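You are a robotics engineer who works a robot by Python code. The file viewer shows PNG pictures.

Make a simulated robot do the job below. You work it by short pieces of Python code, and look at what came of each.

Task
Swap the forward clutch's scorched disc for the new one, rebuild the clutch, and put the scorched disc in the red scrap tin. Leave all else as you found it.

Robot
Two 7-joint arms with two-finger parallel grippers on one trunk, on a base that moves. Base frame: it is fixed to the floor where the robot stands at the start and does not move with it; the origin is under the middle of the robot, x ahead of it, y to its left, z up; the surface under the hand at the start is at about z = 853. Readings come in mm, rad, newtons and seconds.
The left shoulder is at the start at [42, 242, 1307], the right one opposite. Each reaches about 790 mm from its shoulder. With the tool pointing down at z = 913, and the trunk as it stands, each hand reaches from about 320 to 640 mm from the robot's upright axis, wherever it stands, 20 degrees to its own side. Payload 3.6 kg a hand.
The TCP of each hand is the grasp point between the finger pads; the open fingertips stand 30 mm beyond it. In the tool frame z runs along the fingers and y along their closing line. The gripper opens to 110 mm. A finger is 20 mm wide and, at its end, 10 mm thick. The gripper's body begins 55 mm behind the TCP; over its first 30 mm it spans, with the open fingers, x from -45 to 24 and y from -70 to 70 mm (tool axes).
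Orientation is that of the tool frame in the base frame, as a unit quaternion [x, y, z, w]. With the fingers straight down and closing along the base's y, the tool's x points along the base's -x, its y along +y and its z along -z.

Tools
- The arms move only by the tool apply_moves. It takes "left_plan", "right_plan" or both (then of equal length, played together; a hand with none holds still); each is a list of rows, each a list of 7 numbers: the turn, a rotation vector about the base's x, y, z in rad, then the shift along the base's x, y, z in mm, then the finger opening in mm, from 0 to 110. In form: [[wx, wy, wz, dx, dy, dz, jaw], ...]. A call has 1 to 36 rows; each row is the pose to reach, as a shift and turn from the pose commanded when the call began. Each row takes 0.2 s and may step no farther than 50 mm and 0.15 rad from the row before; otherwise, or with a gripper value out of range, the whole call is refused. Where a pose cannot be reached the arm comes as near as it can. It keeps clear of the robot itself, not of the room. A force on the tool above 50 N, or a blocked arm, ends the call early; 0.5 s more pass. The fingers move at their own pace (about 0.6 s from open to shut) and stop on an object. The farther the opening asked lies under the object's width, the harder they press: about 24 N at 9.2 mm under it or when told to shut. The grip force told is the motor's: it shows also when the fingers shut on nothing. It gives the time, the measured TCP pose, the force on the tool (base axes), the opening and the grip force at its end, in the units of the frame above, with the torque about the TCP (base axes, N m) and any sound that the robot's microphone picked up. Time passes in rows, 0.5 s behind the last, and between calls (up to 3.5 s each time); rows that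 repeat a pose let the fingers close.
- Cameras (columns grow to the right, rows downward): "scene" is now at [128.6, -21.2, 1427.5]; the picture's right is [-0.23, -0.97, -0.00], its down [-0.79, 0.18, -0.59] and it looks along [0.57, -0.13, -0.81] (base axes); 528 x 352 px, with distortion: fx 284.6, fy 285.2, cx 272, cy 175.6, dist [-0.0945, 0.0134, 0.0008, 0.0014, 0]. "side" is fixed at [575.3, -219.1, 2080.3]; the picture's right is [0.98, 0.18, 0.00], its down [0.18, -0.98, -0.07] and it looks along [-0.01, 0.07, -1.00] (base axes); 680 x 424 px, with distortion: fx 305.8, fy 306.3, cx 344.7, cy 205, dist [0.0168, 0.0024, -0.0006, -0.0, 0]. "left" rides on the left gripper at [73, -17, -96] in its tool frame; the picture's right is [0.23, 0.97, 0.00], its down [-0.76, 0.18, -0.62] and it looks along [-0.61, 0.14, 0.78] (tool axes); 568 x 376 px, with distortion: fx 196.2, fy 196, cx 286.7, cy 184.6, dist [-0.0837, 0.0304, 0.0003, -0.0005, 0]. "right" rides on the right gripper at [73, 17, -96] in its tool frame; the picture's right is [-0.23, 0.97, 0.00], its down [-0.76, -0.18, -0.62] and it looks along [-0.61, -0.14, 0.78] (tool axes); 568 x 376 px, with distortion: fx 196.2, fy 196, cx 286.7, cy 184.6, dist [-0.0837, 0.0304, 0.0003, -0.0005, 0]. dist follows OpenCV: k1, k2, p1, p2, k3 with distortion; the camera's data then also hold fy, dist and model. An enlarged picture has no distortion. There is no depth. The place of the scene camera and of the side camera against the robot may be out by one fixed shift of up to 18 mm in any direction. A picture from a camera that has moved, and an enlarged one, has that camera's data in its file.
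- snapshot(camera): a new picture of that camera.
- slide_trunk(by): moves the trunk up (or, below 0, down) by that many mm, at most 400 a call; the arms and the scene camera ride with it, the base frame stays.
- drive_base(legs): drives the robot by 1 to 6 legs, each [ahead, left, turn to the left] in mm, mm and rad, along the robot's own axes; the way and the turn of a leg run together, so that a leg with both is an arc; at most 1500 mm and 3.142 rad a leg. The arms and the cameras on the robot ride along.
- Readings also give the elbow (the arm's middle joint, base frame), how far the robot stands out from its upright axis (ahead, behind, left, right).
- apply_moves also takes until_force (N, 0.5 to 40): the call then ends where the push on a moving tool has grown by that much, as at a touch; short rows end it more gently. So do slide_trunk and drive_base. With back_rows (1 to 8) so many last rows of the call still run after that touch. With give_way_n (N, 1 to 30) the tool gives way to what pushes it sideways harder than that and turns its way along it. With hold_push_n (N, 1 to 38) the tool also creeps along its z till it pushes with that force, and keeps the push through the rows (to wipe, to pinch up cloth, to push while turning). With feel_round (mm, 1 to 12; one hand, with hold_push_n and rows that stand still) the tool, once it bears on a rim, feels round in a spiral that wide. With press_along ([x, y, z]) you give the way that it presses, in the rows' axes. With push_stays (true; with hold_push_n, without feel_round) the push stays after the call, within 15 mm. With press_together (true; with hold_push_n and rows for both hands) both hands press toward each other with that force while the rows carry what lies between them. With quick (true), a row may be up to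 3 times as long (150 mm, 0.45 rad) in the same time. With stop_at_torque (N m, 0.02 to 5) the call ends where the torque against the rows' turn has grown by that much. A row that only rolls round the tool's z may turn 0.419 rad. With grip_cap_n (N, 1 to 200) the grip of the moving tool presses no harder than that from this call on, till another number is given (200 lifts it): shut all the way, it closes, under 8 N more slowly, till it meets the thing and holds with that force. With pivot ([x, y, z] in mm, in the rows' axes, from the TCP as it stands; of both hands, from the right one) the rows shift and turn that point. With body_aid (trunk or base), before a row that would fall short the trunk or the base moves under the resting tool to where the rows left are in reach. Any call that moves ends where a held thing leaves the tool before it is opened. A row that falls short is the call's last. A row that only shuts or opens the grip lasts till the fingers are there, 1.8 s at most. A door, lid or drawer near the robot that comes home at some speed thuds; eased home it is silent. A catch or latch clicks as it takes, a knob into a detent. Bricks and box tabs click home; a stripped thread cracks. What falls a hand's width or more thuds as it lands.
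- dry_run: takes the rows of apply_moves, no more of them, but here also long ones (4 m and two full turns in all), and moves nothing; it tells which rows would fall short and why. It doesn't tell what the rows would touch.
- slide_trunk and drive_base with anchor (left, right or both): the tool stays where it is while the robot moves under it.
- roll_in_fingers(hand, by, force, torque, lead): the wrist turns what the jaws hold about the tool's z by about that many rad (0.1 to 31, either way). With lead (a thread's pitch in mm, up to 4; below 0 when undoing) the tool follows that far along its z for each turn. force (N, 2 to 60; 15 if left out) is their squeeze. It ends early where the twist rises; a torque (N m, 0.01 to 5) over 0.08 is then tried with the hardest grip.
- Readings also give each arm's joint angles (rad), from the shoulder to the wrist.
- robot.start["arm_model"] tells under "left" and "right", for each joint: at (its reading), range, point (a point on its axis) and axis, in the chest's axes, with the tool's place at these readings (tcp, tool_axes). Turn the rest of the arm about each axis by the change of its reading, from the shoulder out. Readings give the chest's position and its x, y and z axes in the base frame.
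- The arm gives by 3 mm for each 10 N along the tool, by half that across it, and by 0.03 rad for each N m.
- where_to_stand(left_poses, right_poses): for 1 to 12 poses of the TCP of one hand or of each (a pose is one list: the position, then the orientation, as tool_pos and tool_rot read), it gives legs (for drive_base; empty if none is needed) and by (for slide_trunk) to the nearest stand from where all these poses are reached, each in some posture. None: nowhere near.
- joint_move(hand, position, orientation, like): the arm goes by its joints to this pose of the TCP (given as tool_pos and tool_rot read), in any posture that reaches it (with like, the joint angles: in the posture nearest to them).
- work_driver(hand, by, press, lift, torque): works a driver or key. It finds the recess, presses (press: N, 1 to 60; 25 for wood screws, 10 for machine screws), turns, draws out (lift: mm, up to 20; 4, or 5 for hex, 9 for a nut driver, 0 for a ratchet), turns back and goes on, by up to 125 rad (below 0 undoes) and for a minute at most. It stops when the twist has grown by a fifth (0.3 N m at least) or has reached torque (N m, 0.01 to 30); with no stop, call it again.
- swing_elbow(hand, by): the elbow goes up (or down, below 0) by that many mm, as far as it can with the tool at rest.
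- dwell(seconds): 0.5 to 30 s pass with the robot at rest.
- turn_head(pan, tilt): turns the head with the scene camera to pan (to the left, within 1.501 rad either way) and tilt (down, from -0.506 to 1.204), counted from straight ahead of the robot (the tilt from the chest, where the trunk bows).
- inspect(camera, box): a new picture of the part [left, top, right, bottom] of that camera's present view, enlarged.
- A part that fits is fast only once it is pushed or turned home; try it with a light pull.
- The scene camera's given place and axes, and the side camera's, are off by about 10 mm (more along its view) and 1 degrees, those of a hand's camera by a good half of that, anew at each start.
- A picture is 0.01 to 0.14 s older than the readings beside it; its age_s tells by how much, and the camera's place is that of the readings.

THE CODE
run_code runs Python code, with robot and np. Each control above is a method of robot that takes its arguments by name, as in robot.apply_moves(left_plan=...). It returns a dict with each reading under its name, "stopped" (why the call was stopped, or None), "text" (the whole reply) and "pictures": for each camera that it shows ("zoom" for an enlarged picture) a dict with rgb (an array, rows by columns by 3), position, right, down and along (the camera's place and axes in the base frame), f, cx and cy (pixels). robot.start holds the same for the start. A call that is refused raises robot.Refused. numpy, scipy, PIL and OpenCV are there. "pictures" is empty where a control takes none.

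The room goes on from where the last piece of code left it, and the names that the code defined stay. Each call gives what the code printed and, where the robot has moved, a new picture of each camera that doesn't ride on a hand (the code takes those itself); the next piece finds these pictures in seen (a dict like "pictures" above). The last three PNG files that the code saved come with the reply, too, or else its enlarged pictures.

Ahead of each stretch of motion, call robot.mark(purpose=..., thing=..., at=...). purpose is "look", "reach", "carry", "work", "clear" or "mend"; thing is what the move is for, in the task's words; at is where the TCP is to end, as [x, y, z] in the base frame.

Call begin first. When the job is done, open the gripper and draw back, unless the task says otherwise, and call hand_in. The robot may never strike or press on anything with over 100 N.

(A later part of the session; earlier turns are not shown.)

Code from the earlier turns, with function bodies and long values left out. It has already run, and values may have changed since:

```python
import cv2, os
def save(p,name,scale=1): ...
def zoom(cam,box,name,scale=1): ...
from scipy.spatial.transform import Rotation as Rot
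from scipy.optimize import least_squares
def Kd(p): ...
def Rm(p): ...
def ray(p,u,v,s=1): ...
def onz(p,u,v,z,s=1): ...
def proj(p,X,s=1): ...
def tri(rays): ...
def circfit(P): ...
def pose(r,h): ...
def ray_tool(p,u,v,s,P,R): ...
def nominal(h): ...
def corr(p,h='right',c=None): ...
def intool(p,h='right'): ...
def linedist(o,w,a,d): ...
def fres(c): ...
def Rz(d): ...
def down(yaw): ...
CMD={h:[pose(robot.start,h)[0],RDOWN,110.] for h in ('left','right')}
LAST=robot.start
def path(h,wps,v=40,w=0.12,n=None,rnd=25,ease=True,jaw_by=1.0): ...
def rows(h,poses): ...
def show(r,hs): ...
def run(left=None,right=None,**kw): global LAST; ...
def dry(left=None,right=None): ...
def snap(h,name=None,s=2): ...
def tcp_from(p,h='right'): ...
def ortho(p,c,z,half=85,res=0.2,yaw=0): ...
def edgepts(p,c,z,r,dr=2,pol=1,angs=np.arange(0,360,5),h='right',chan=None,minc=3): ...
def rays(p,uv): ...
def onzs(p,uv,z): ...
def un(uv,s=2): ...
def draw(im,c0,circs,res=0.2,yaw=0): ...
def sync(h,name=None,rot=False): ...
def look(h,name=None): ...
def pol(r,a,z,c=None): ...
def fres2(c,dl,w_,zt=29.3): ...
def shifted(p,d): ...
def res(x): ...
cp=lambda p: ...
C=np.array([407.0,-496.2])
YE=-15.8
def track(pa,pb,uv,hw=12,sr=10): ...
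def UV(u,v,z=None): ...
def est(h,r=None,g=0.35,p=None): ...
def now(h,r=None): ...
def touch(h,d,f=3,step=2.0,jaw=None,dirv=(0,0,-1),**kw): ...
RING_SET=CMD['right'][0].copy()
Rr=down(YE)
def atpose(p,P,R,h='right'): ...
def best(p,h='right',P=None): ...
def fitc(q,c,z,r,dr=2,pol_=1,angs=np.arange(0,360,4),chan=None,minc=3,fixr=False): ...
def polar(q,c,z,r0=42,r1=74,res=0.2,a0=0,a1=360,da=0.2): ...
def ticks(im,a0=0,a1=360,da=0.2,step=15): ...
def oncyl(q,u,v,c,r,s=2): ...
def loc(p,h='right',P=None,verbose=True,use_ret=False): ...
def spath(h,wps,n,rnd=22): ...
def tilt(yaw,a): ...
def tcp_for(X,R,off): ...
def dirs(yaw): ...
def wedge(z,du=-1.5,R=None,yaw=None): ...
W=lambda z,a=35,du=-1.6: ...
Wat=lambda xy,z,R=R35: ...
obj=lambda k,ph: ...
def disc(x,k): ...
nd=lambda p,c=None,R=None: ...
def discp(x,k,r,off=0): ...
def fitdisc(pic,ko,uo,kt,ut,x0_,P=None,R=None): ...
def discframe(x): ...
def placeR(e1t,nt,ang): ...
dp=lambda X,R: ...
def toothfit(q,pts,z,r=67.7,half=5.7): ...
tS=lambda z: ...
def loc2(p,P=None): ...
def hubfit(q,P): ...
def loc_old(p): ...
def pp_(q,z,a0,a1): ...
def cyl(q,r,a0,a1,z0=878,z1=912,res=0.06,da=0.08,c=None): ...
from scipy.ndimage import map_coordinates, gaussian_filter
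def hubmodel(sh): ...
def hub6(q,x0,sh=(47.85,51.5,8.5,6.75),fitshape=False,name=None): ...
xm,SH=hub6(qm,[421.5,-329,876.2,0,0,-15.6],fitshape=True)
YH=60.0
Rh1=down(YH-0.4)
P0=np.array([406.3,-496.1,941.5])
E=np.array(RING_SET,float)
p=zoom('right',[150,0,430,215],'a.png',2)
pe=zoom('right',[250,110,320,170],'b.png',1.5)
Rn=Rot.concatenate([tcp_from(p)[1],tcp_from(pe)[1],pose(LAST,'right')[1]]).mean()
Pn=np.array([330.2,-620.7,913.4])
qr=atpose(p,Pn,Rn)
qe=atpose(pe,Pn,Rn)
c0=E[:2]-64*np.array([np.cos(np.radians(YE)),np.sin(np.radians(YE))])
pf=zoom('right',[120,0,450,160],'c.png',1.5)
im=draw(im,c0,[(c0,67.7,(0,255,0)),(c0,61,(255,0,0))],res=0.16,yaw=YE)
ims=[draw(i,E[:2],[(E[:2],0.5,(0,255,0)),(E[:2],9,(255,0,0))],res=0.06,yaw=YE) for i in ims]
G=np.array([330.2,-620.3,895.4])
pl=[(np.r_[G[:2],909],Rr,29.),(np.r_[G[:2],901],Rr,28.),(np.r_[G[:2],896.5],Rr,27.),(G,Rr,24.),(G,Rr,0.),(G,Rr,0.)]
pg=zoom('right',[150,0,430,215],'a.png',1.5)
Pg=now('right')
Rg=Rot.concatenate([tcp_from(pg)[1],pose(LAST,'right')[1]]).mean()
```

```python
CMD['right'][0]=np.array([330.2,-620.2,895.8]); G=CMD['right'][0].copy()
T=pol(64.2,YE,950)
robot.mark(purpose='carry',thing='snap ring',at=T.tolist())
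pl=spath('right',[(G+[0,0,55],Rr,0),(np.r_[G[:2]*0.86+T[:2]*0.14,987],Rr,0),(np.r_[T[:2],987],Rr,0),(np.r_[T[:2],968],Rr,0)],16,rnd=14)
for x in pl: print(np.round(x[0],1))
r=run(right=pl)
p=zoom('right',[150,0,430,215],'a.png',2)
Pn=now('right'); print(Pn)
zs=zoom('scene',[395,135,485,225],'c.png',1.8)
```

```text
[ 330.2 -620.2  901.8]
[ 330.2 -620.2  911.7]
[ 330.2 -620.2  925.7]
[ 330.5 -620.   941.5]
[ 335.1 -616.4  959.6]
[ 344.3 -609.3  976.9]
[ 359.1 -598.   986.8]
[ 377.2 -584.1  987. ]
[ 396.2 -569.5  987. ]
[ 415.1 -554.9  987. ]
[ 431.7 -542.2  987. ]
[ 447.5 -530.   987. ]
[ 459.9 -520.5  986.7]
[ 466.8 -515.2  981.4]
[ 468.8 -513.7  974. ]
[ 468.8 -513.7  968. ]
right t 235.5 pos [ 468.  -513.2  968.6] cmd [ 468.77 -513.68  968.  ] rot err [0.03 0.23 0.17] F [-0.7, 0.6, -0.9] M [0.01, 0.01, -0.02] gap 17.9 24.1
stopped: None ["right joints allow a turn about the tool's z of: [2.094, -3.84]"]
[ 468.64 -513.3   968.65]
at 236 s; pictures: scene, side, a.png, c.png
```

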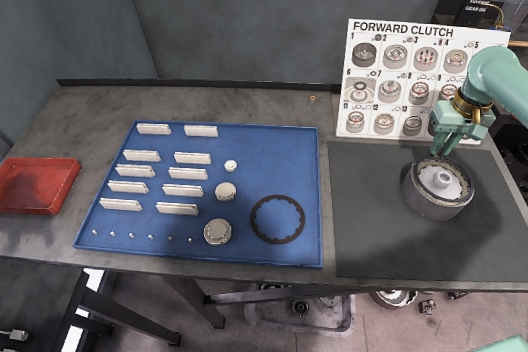

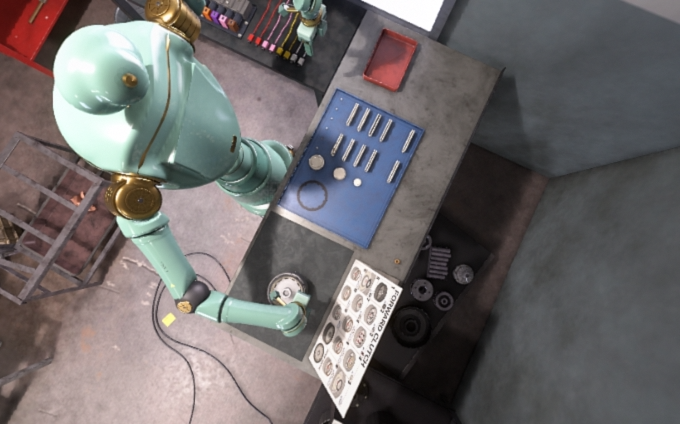

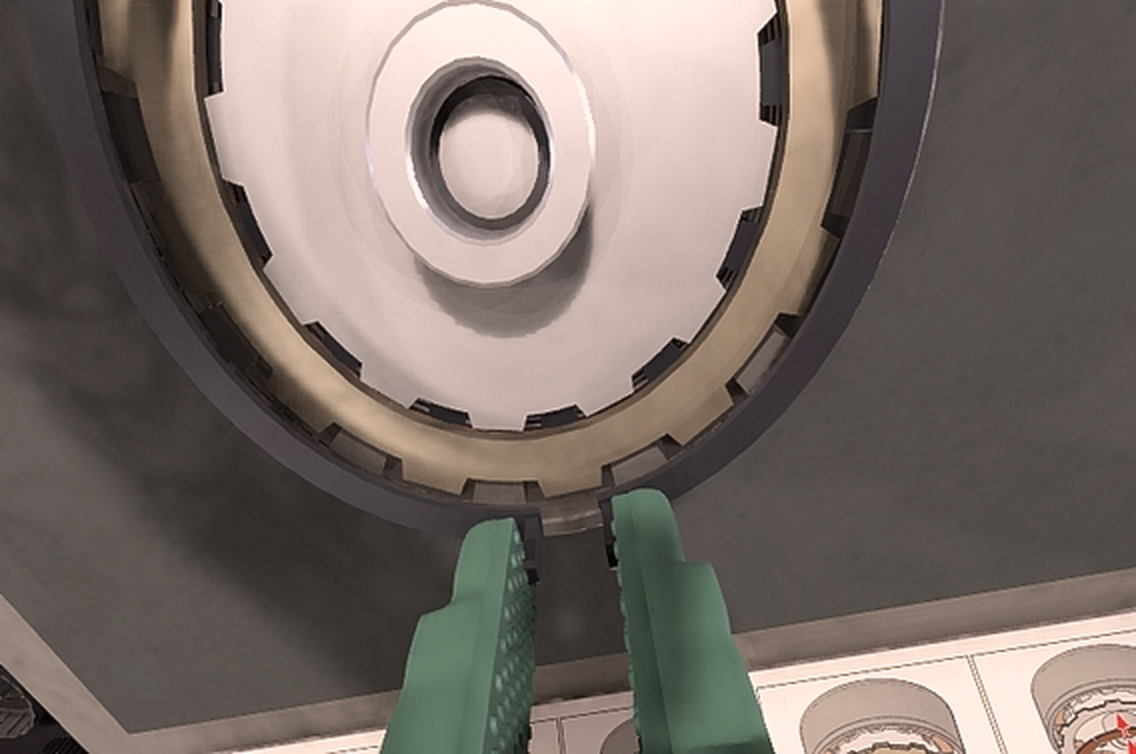

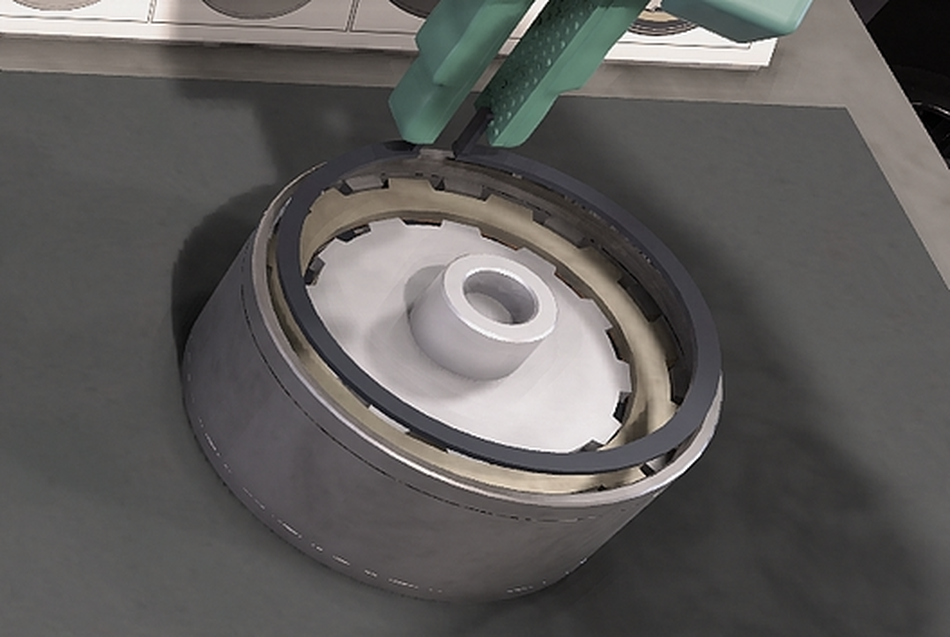

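```python
Rn=Rot.concatenate([tcp_from(p)[1],pose(LAST,'right')[1]]).mean()
qr=atpose(p,Pn,Rn)
xh,_=hub6(qr,[406.7,-496.4,906.5,0,0,-15.9],SH)
print('post',fitc(qr,C,919.6,8.4,dr=1.2,pol_=-1))
print('boss',fitc(qr,C,928.3,17.3,dr=1.5,pol_=-1))
zr_=Pn[2]-895.9+854.8
ang=np.r_[np.arange(-115,-32,2),np.arange(2,70,2)]
print('ring',zr_,fitc(qr,C,zr_,60.8,dr=2.5,pol_=-1,angs=ang))
qg_=atpose(pg,Pg,Rg)
cg=Pg[:2]-64*np.array([np.cos(np.radians(YE)),np.sin(np.radians(YE))])
a=fitc(qg_,cg,854.8,60.8,dr=2.5,pol_=1,angs=ang); print('ring on mat',a,a[0][:2]-Pg[:2])
im1=ortho(qr,C,907.3,half=76,res=0.16,yaw=YE); im1=draw(im1,C,[(C,64,(0,255,0)),(C,52.4,(255,0,0))],res=0.16,yaw=YE)
im2=ortho(qr,C,zr_,half=76,res=0.16,yaw=YE); im2=draw(im2,C,[(C,67.7,(0,255,0)),(C,60.8,(255,0,0))],res=0.16,yaw=YE)
save(im1[:650],'a.png',1.3); save(im2[:650],'b.png',1.3)
```

```text
hub6 [ 405.3  -496.11  906.38    0.57   -0.36  -15.91] n 108 med 0.1 [47.85 51.1   8.19  6.61]
post (array([ 407.06, -496.32,    7.74]), 71, 0.22)
boss (array([ 405.7 , -496.07,   17.45]), 66, 0.13)
ring 927.546177590673 (array([ 406.57, -496.29,   59.4 ]), 62, 0.23)
ring on mat (array([ 268.89, -602.46,   60.48]), 76, 0.04) [-61.39  17.69]
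at 236 s; pictures: a.png, b.png
```

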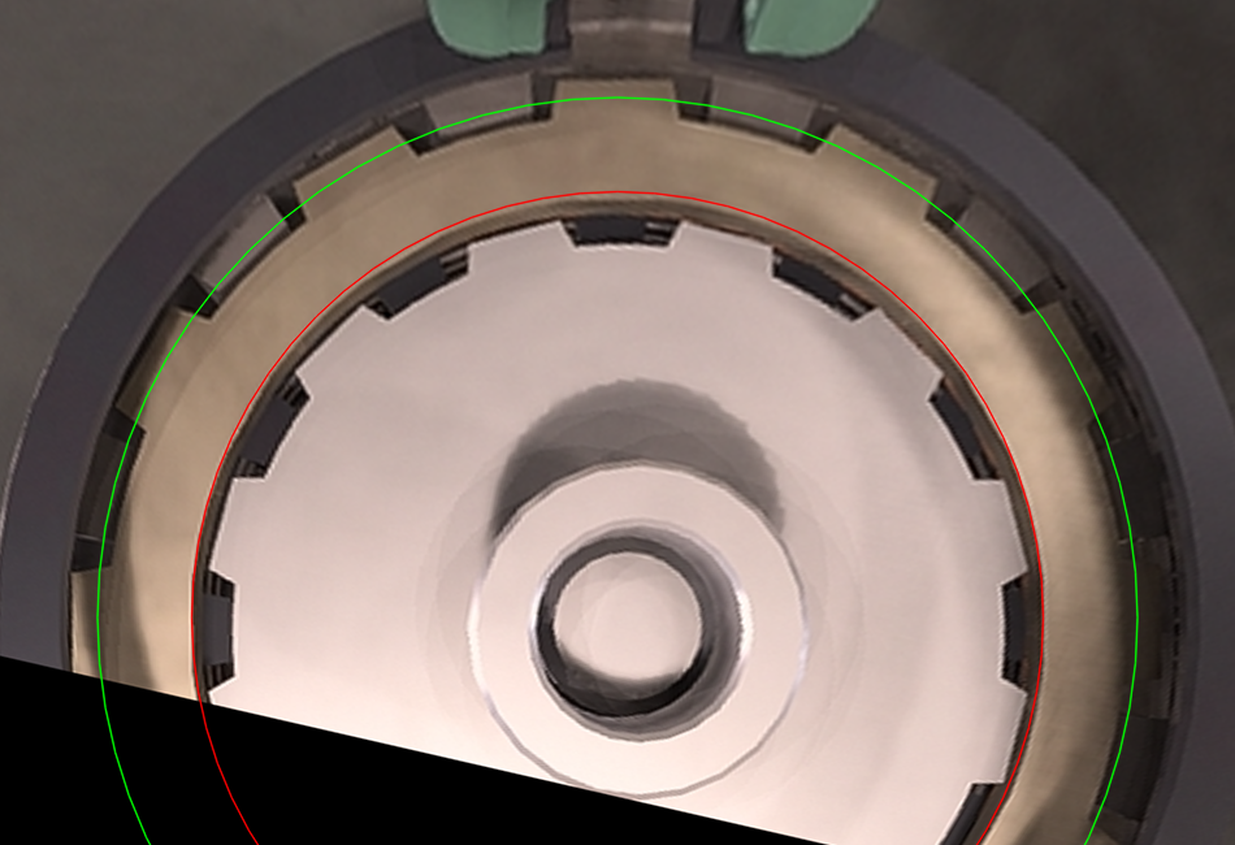

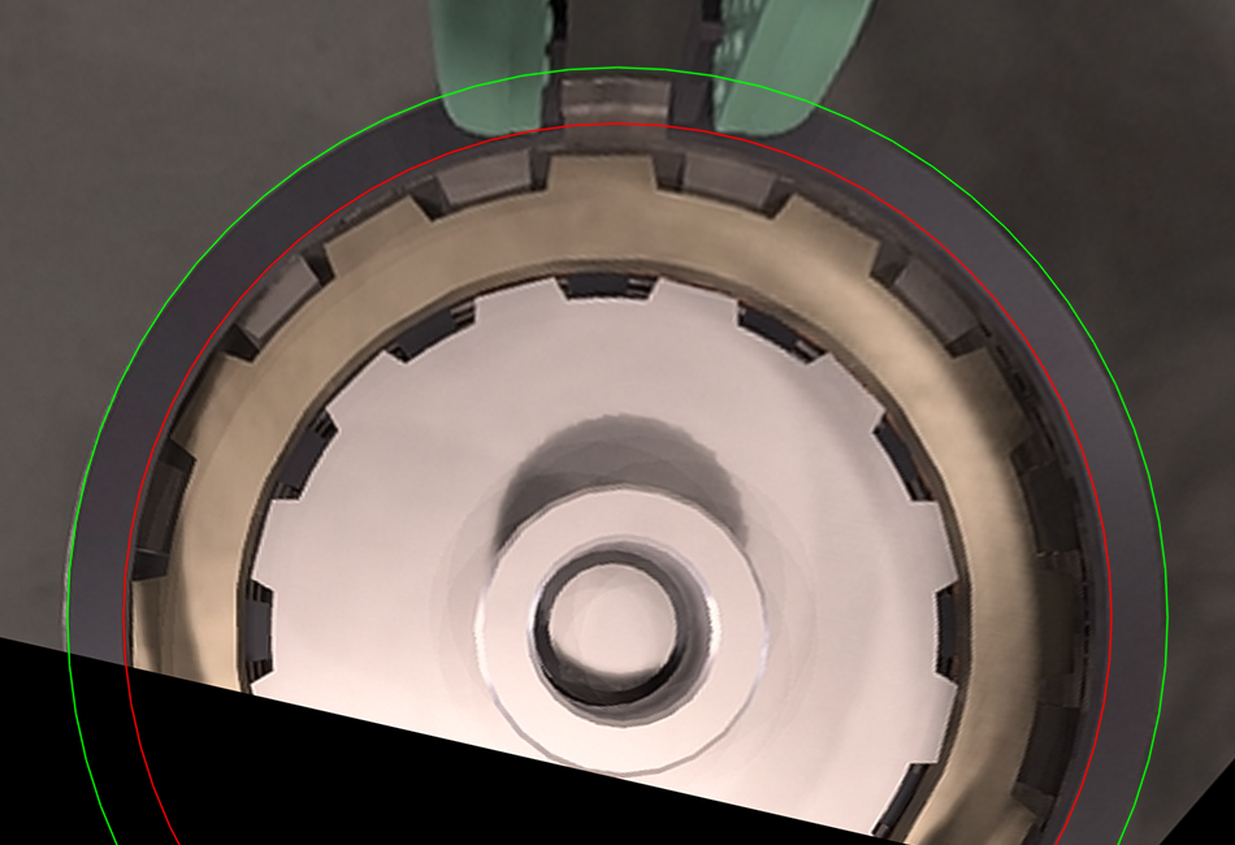

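```python
pa=zoom('right',[262,120,312,165],'a.png',1.5); qa_=atpose(pa,Pn,Rn)
pb_=zoom('right',[340,0,430,70],'b.png',1.2); qb_=atpose(pb_,Pn,Rn)
pc_=zoom('right',[215,0,305,95],'c.png',1.2); qc_=atpose(pc_,Pn,Rn)
def prof(q,a0,a1,z):
    im=polar(q,C,z,r0=58,r1=78,res=0.05,a0=a0,a1=a1,da=0.05)
    im=np.clip((im/255.)**0.6*255*1.2,0,255).astype('u1').copy()
    for rr in range(58,78,2):
        y=int((78-rr)/0.05); cv2.line(im,(0,y),(10,y),(255,255,0),1); cv2.putText(im,str(rr),(12,y+4),0,0.4,(255,255,0),1)
    im[int((78-72.5)/0.05),::4]=(0,255,0)
    return im
save(np.hstack([prof(qa_,-26,-6,918.3),prof(qb_,40,70,918.3)]),'a.png',1.3)
im=ortho(qc_,C,919.6,half=20,res=0.06); save(draw(im,C,[(C,8.4,(0,255,0)),(C,10,(255,0,0))],res=0.06),'c.png')
```

```text
at 236 s; pictures: b.png, a.png, c.png
```

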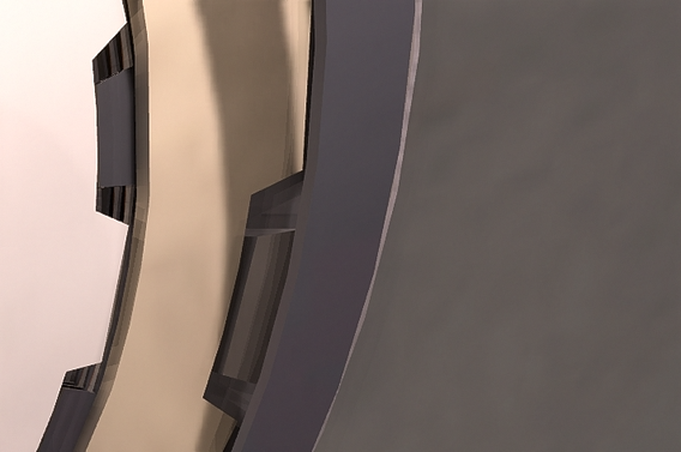

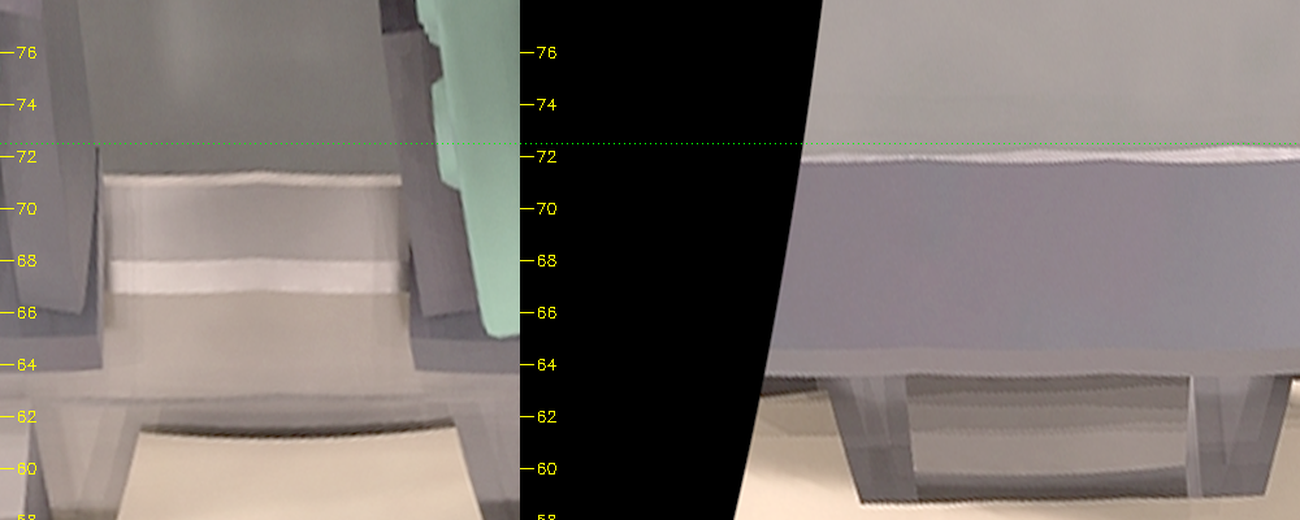

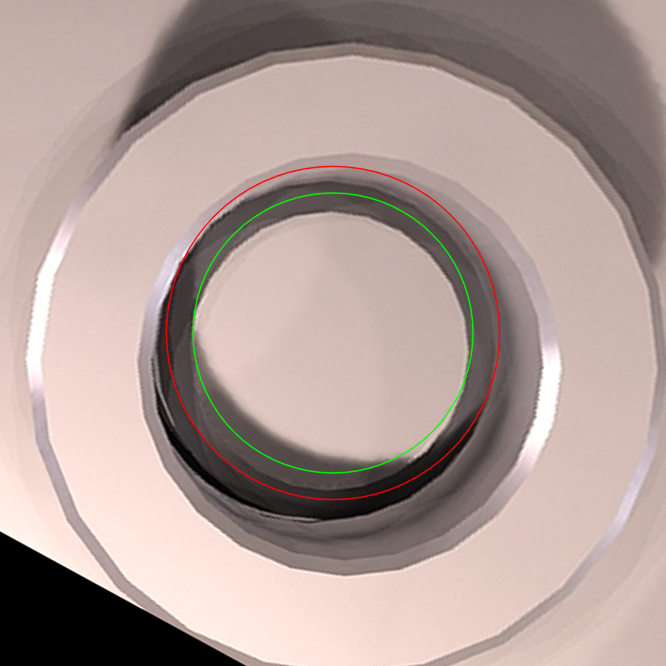

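```python
CMD['right'][0]=Pn.copy()
T=Pn[:2]+[-1.35,-0.3]
pl=[(np.r_[Pn[:2]+[-1.0,-0.2],967.3],Rr,0.),(np.r_[T,965.3],Rr,0.)]+[(np.r_[T,z],Rr,0.) for z in np.arange(963.5,947,-1.5)]
r=run(right=pl,until_force=5)
print(r['text'][:300])
p=zoom('right',[150,0,430,215],'a.png',2)
Pn=now('right'); print(Pn)
zs=zoom('scene',[395,135,485,225],'c.png',1.8)
```

```text
right t 238.7 pos [ 467.1 -513.3  952.7] cmd [ 467.1 -513.3  952.7] rot err [0. 0. 0.] F [0.0, 0.4, 1.0] M [0.04, -0.01, -0.01] gap 17.9 24.2
stopped: stopped in row 13 (right hand): the force on the tool changed by as much as was asked; the commanded pose now lies on the row's line, as far along as the tool got ["right joints allow a turn about the tool's z of: [2.094, -3.84]", "stopped in row 13 (right hand): the force on the tool changed by as much as was asked; the commanded pose now lies on the row's line, as far along as the tool got"]
t: 238.7
left_tool_pos: [368.6, 390.0, 1090.1]
left_tool_rot: [0.13, 0.992, -0.002, -0.001]
left_ft_force: [-0.3, -0.1, 0.2]
left_moment: [0.0, -0.02, 0.0]
left_finger_gap: 69.8
left_finger_force: 0.1
left_joint angles: [1.787, 1.386, -1.847, 2.053, 2.082, -1.747, 0.941]
left_elbow: [124.9, 545.9, 1
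[ 467.62 -513.35  952.84]
at 239 s; pictures: scene, side, a.png, c.png
```

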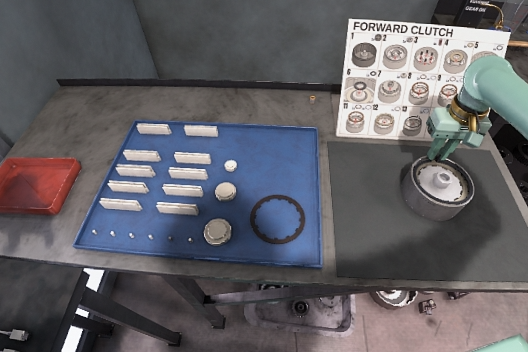

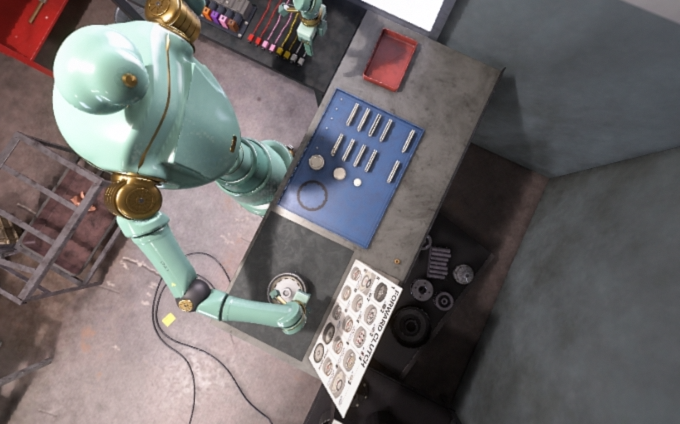

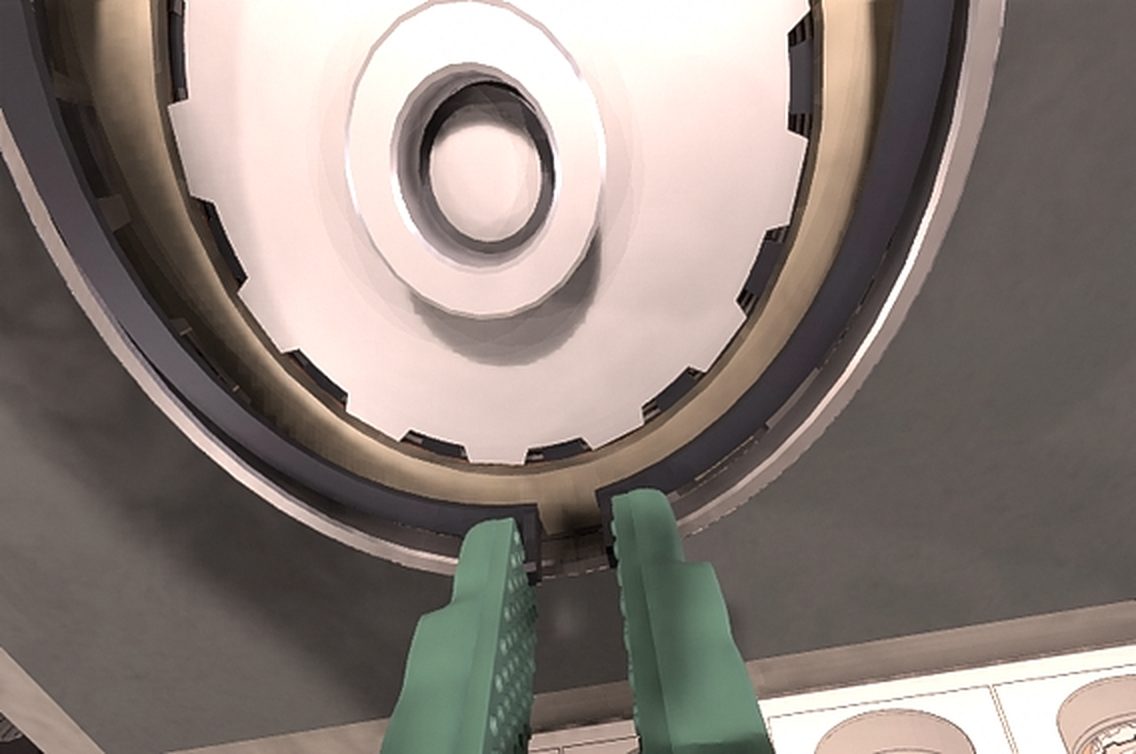

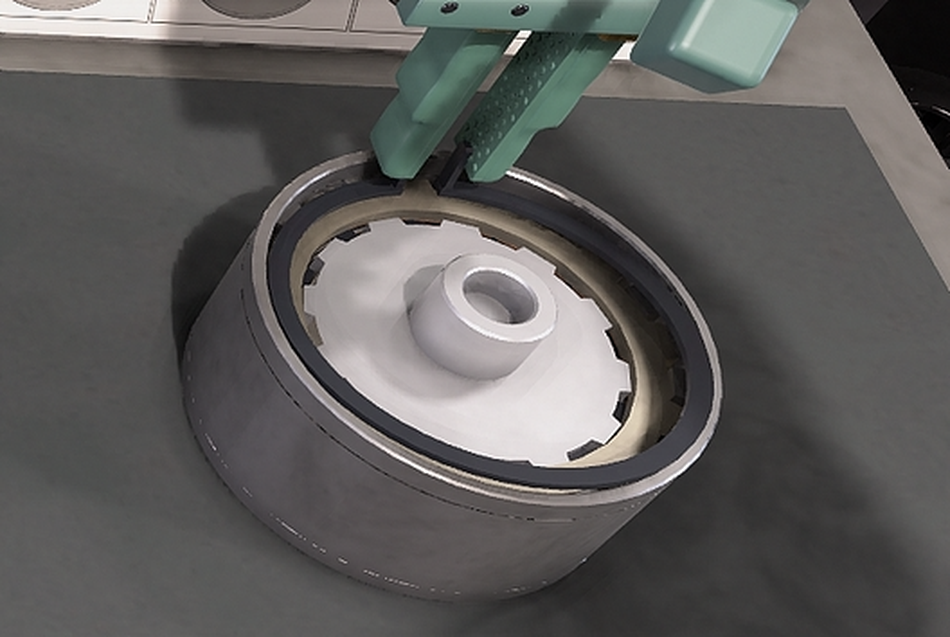

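```python
Rn=Rot.concatenate([tcp_from(p)[1],pose(LAST,'right')[1]]).mean()
P,qr=loc(p,P=Pn)
z1=zoom('scene',[425,185,478,215],'a.png',2)
z2=zoom('side',[264,270,310,314],'b.png',2)
z3=zoom('scene',[415,150,455,180],'c.png',2)
```

```text
loc [ 467.54 -513.54  953.21] n 88 med 0.06
at 239 s; pictures: a.png, b.png, c.png
```

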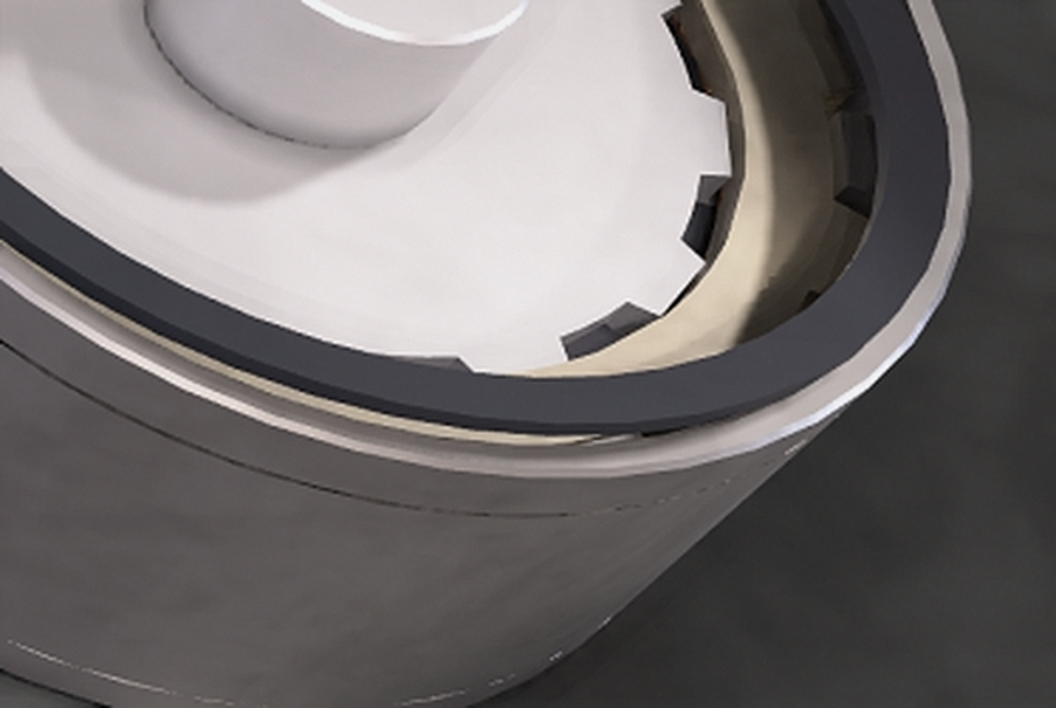

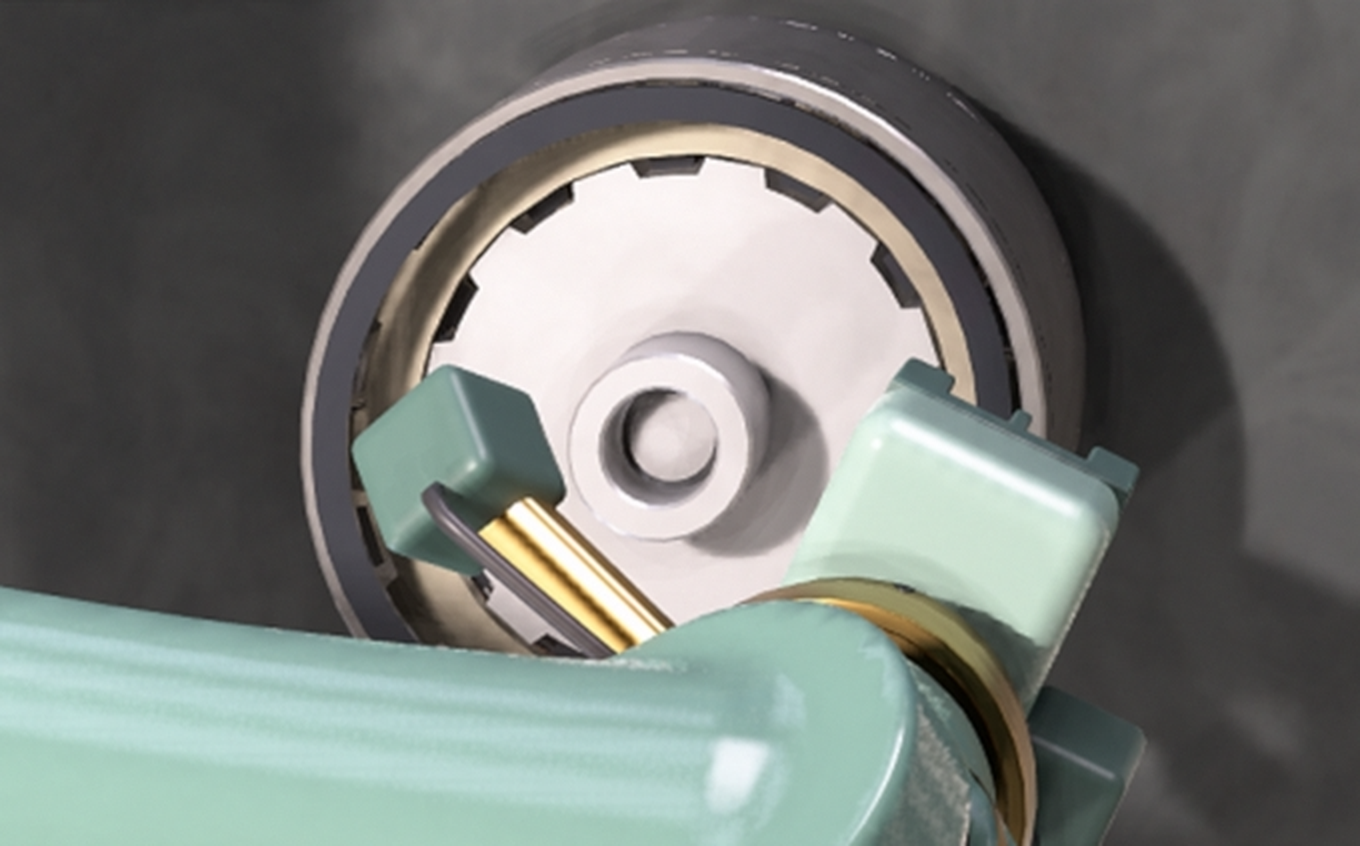

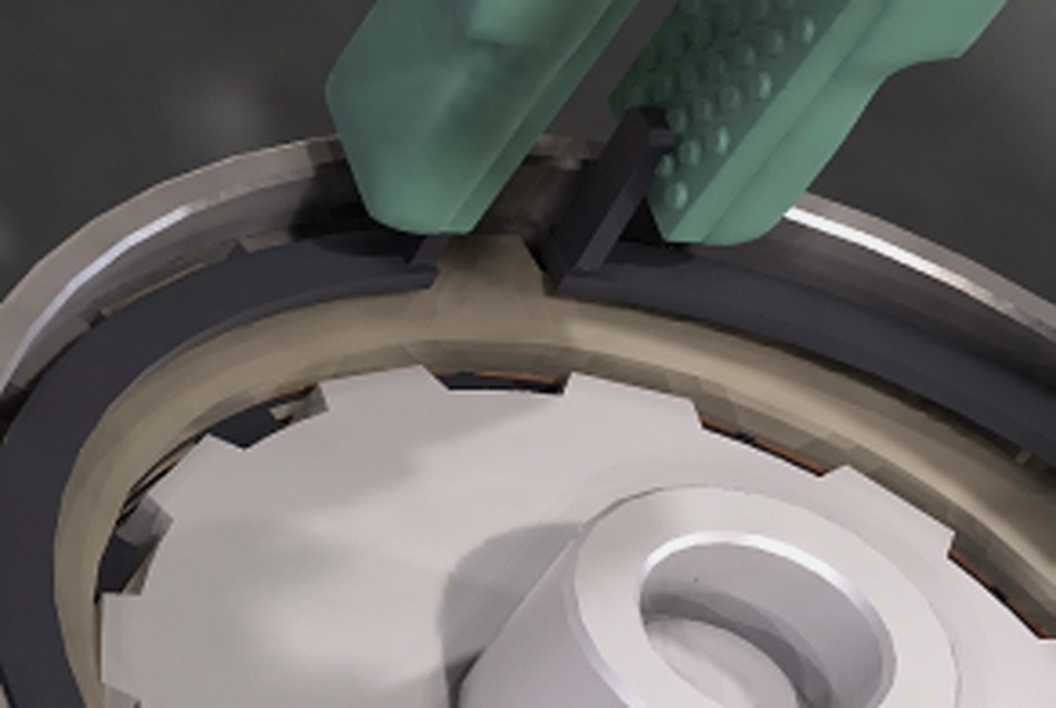

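```python
def ringfit(q,x0,r=60.45,angs=np.r_[np.arange(-118,-30,2),np.arange(0,72,2)],name=None,flat=False):
    g=gaussian_filter(q['rgb'][...,0].astype(float),0.6); x=np.array(x0,float)
    a=np.radians(angs); u=np.c_[np.cos(a),np.sin(a),0*a]
    def W(x): 
        R=Rot.from_rotvec(np.radians([x[3],x[4],0])); return R.apply(u*r)+x[:3],R.apply(u)
    for rng in (3,1.5,0.8):
        p_,n=W(x); ts=np.arange(-rng,rng+1e-6,0.05)
        uv=proj(q,(p_[:,None,:]+ts[None,:,None]*n[:,None,:]).reshape(-1,3)).reshape(len(p_),len(ts),2)
        v=map_coordinates(g,[uv[...,1],uv[...,0]],order=3,mode='constant',cval=np.nan); d=np.nan_to_num(-np.gradient(np.log(v+10),axis=1)/0.05)
        i=d.argmax(1); ok=(d.max(1)>0.25)&(i>1)&(i<len(ts)-2)
        e=uv[np.arange(len(p_)),i]; tt=proj(q,p_+np.cross([0,0,1.],n)*0.3)-proj(q,p_); nn=np.c_[tt[:,1],-tt[:,0]]; nn/=np.linalg.norm(nn,axis=1)[:,None]
        s=least_squares(lambda y:np.r_[((proj(q,W(y)[0])-e)*nn).sum(1)[ok],(y[3:]-np.array(x0[3:]))*(30 if flat else 0.1)],x,loss='cauchy',f_scale=0.3); x=s.x
    print('ring',np.round(x,2),ok.sum(),round(float(np.median(np.abs(s.fun))),2))
    if name:
        im=cv2.resize(q['rgb'],None,fx=2,fy=2,interpolation=cv2.INTER_CUBIC)
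        for w in e[ok]: cv2.circle(im,(int(w[0]*2+1),int(w[1]*2+1)),1,(255,0,0),-1)
        for w in proj(q,W(x)[0]): cv2.circle(im,(int(w[0]*2+1),int(w[1]*2+1)),1,(0,255,0),-1)
        save(im,name)
    return x
xr=ringfit(qr,[405.5,-496.5,913.5,1.3,4.6],name='a.png')
```

```text
ring [ 414.66 -499.4   909.98    2.3    16.43] 69 0.15
at 239 s; pictures: a.png
```

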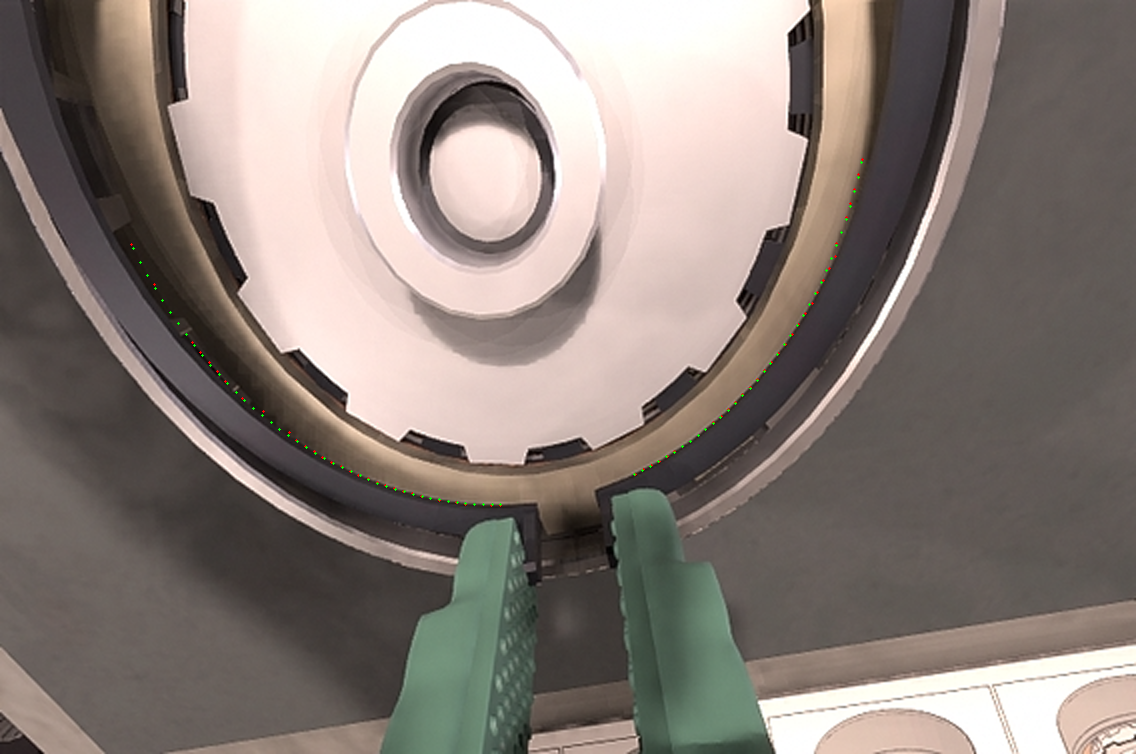

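```python
def reg(p,guess):
    """shift a fixed camera's picture so that the rim lands on C"""
    X=onzs(p,np.array([guess],float),918.3)[0]; q=shifted(p,np.r_[C-X[:2],0])
    for dr in (4,1.5,0.8):
        uv=edgepts(q,C,918.3,72.3,dr,-1,np.arange(0,360,2),h=None,minc=8)
        s=least_squares(lambda d:np.r_[np.linalg.norm(onzs(shifted(q,d),uv,918.3)[:,:2]-C,axis=1)-72.4,d*0.002],np.zeros(3),loss='cauchy',f_scale=0.15); q=shifted(q,s.x)
    print('reg',len(uv),np.median(np.abs(s.fun))); return q
qs=reg(zs,(487/1.8,330/1.8)); qd=reg(z2,(675/2,440/2))
def overlay(q,x,s=2):
    im=cv2.resize(q['rgb'],None,fx=s,fy=s,interpolation=cv2.INTER_CUBIC); im=np.clip((im/255.)**0.7*255,0,255).astype('u1')
    R=Rot.from_rotvec(np.radians([x[3],x[4],0])); a=np.radians(np.arange(-8,338,3)); u=np.c_[np.cos(a),np.sin(a),0*a]
    for r_,col in ((60.5,(255,0,0)),(67.5,(0,255,0))):
        for w in proj(q,R.apply(u*r_)+x[:3]): cv2.circle(im,(int((w[0]*s+s/2-.5)*16),int((w[1]*s+s/2-.5)*16)),16,col,-1,cv2.LINE_AA,4)
    for w in proj(q,np.c_[C+72.4*u[:,:2],np.full(len(u),918.3)]): cv2.circle(im,(int((w[0]*s+s/2-.5)*16),int((w[1]*s+s/2-.5)*16)),16,(0,0,255),-1,cv2.LINE_AA,4)
    return im
x=np.array([405.5,-497.0,915.8,1.1,4.0])
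save(overlay(qs,x),'a.png'); save(overlay(qd,x),'b.png'); save(overlay(qr,x),'c.png')
```

```text
reg 63 0.3069686089688446
reg 123 0.10115120069674077
at 239 s; pictures: a.png, b.png, c.png
```

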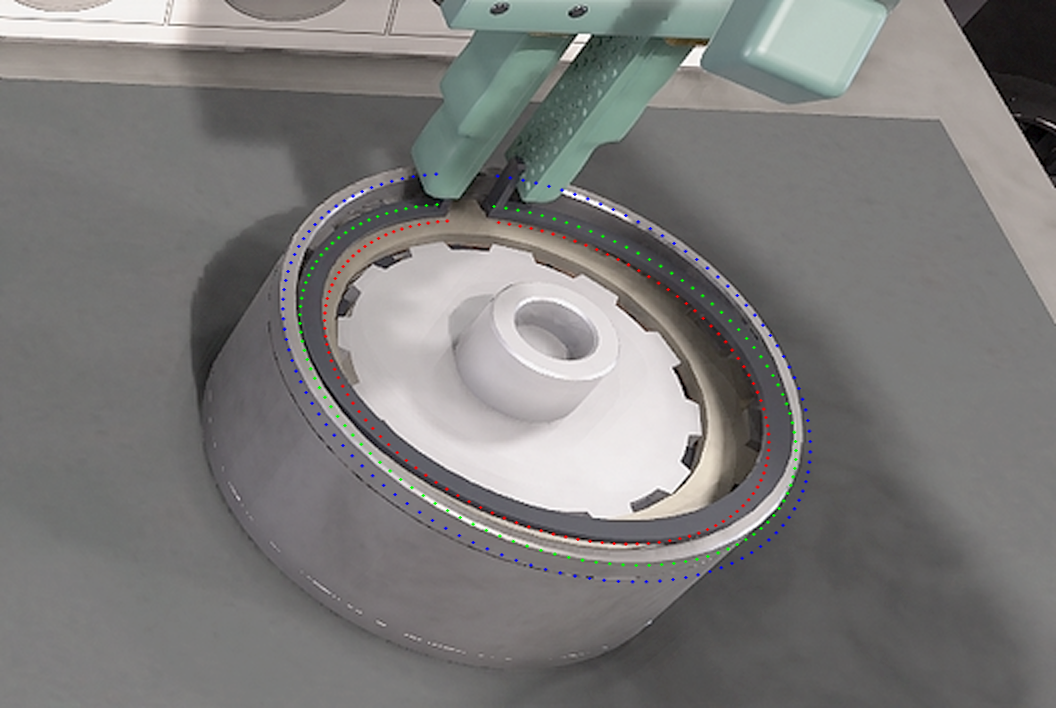

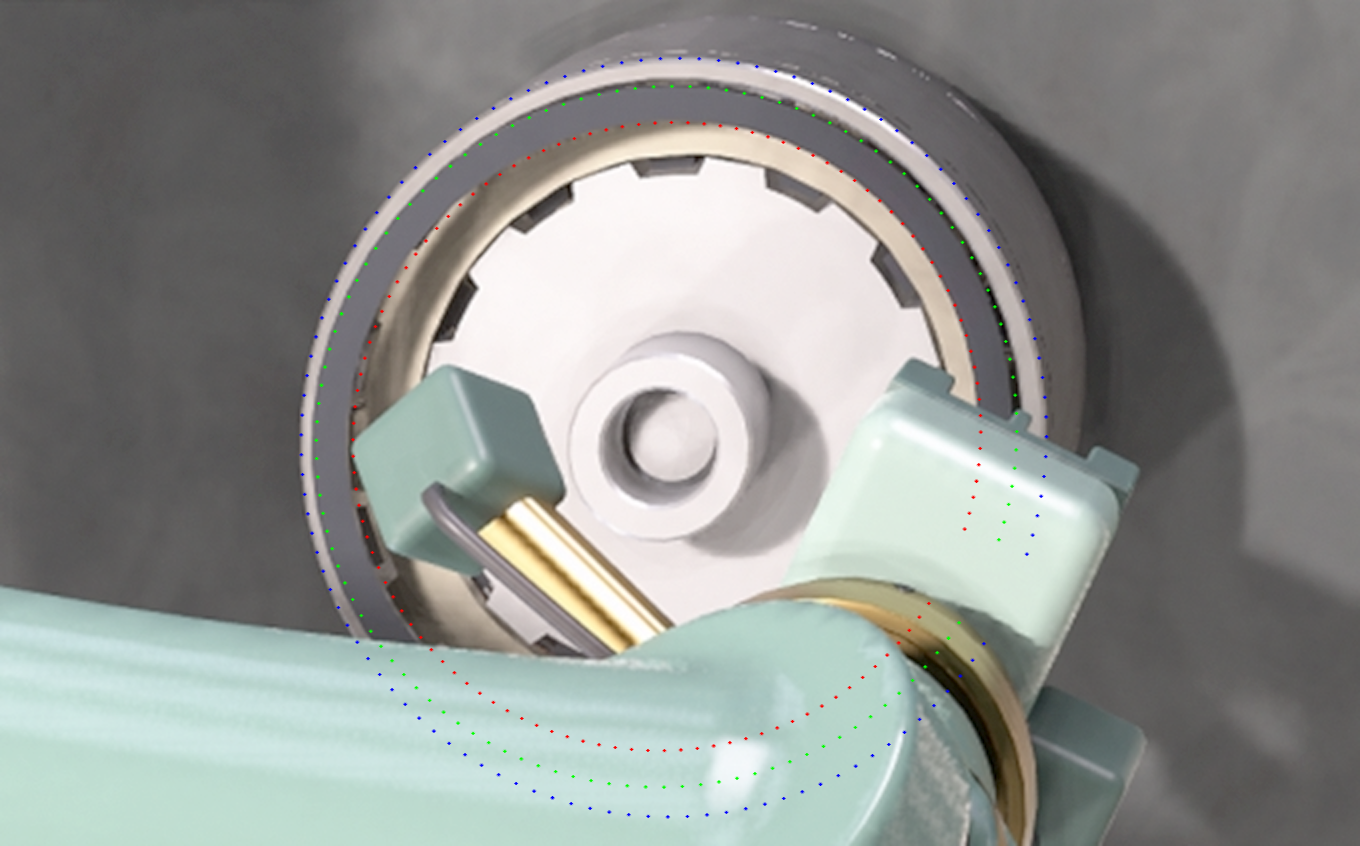

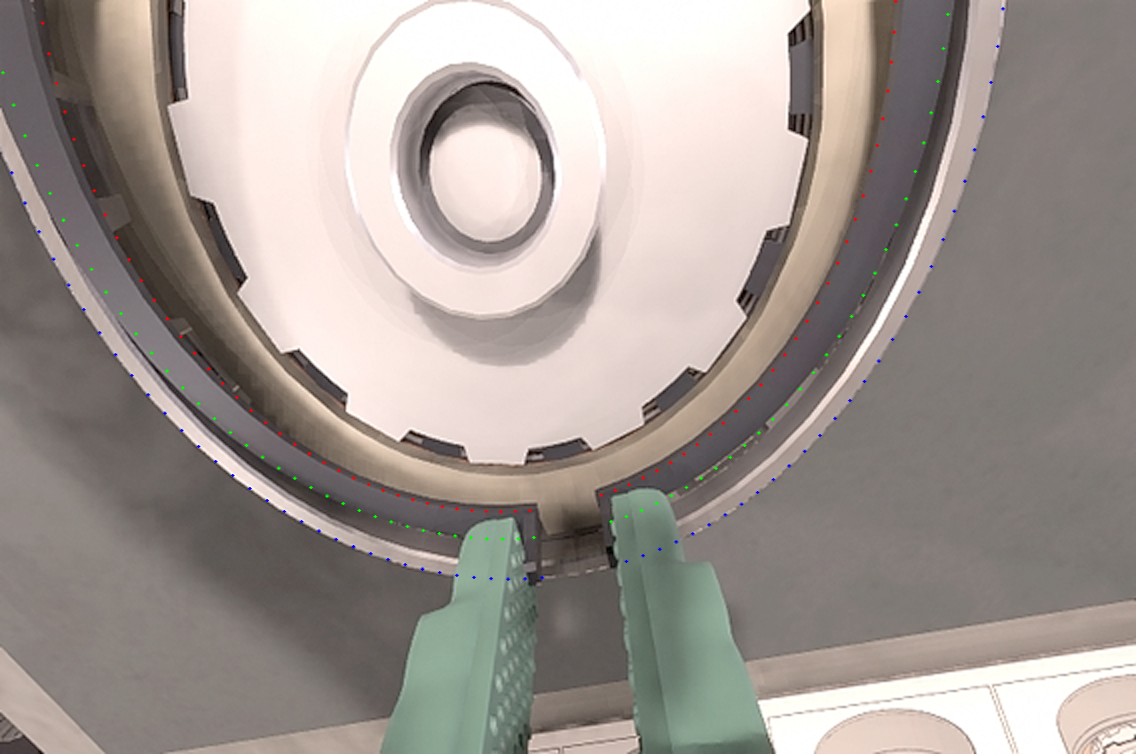

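```python
CMD['right']=[P.copy(),Rr,0.]
ud=np.array([np.cos(np.radians(YE)),np.sin(np.radians(YE)),0]); vd=np.array([-ud[1],ud[0],0])
Q=P+[0,0,-43]
def ringpose(du,dv,dz,yaw,pitch):
    Rt=Rot.from_rotvec(np.radians(pitch)*vd)*Rz(yaw)
    return (Q+du*ud+dv*vd+[0,0,dz]+Rt.apply(P-Q),Rt*Rr,0.)
robot.mark(purpose='mend',thing='snap ring, caught on the rim',at=ringpose(1.7,0.2,0.5,-1.1,-4.2)[0].tolist())
pl=[ringpose(0.6,0.1,0.7,-0.4,0),ringpose(1.4,0.2,0.8,-0.9,0),ringpose(1.8,0.2,0.8,-1.1,-0.4),ringpose(1.8,0.2,0.8,-1.1,-1.4),ringpose(1.8,0.2,0.8,-1.1,-2.6),ringpose(1.7,0.2,0.8,-1.1,-3.6),ringpose(1.7,0.2,0.8,-1.1,-4.2)]
r=run(right=pl,until_force=8)
p=zoom('right',[150,0,430,215],'a.png',2)
P2,qr=loc(p)
zs=zoom('scene',[395,135,485,225],'c.png',1.8)
z2=zoom('side',[264,270,310,314],'b.png',1.5)
```

```text
right t 240.4 pos [ 465.5 -514.1  954.5] cmd [ 466.2  -512.95  953.9 ] rot err [0.   0.27 0.1 ] F [1.4, -0.4, -0.7] M [-0.03, -0.02, 0.01] gap 17.9 24.3
stopped: None ["right joints allow a turn about the tool's z of: [2.094, -3.84]"]
loc [ 466.32 -513.73  953.61] n 81 med 0.07
at 240 s; pictures: scene, side, a.png, c.png, b.png
```

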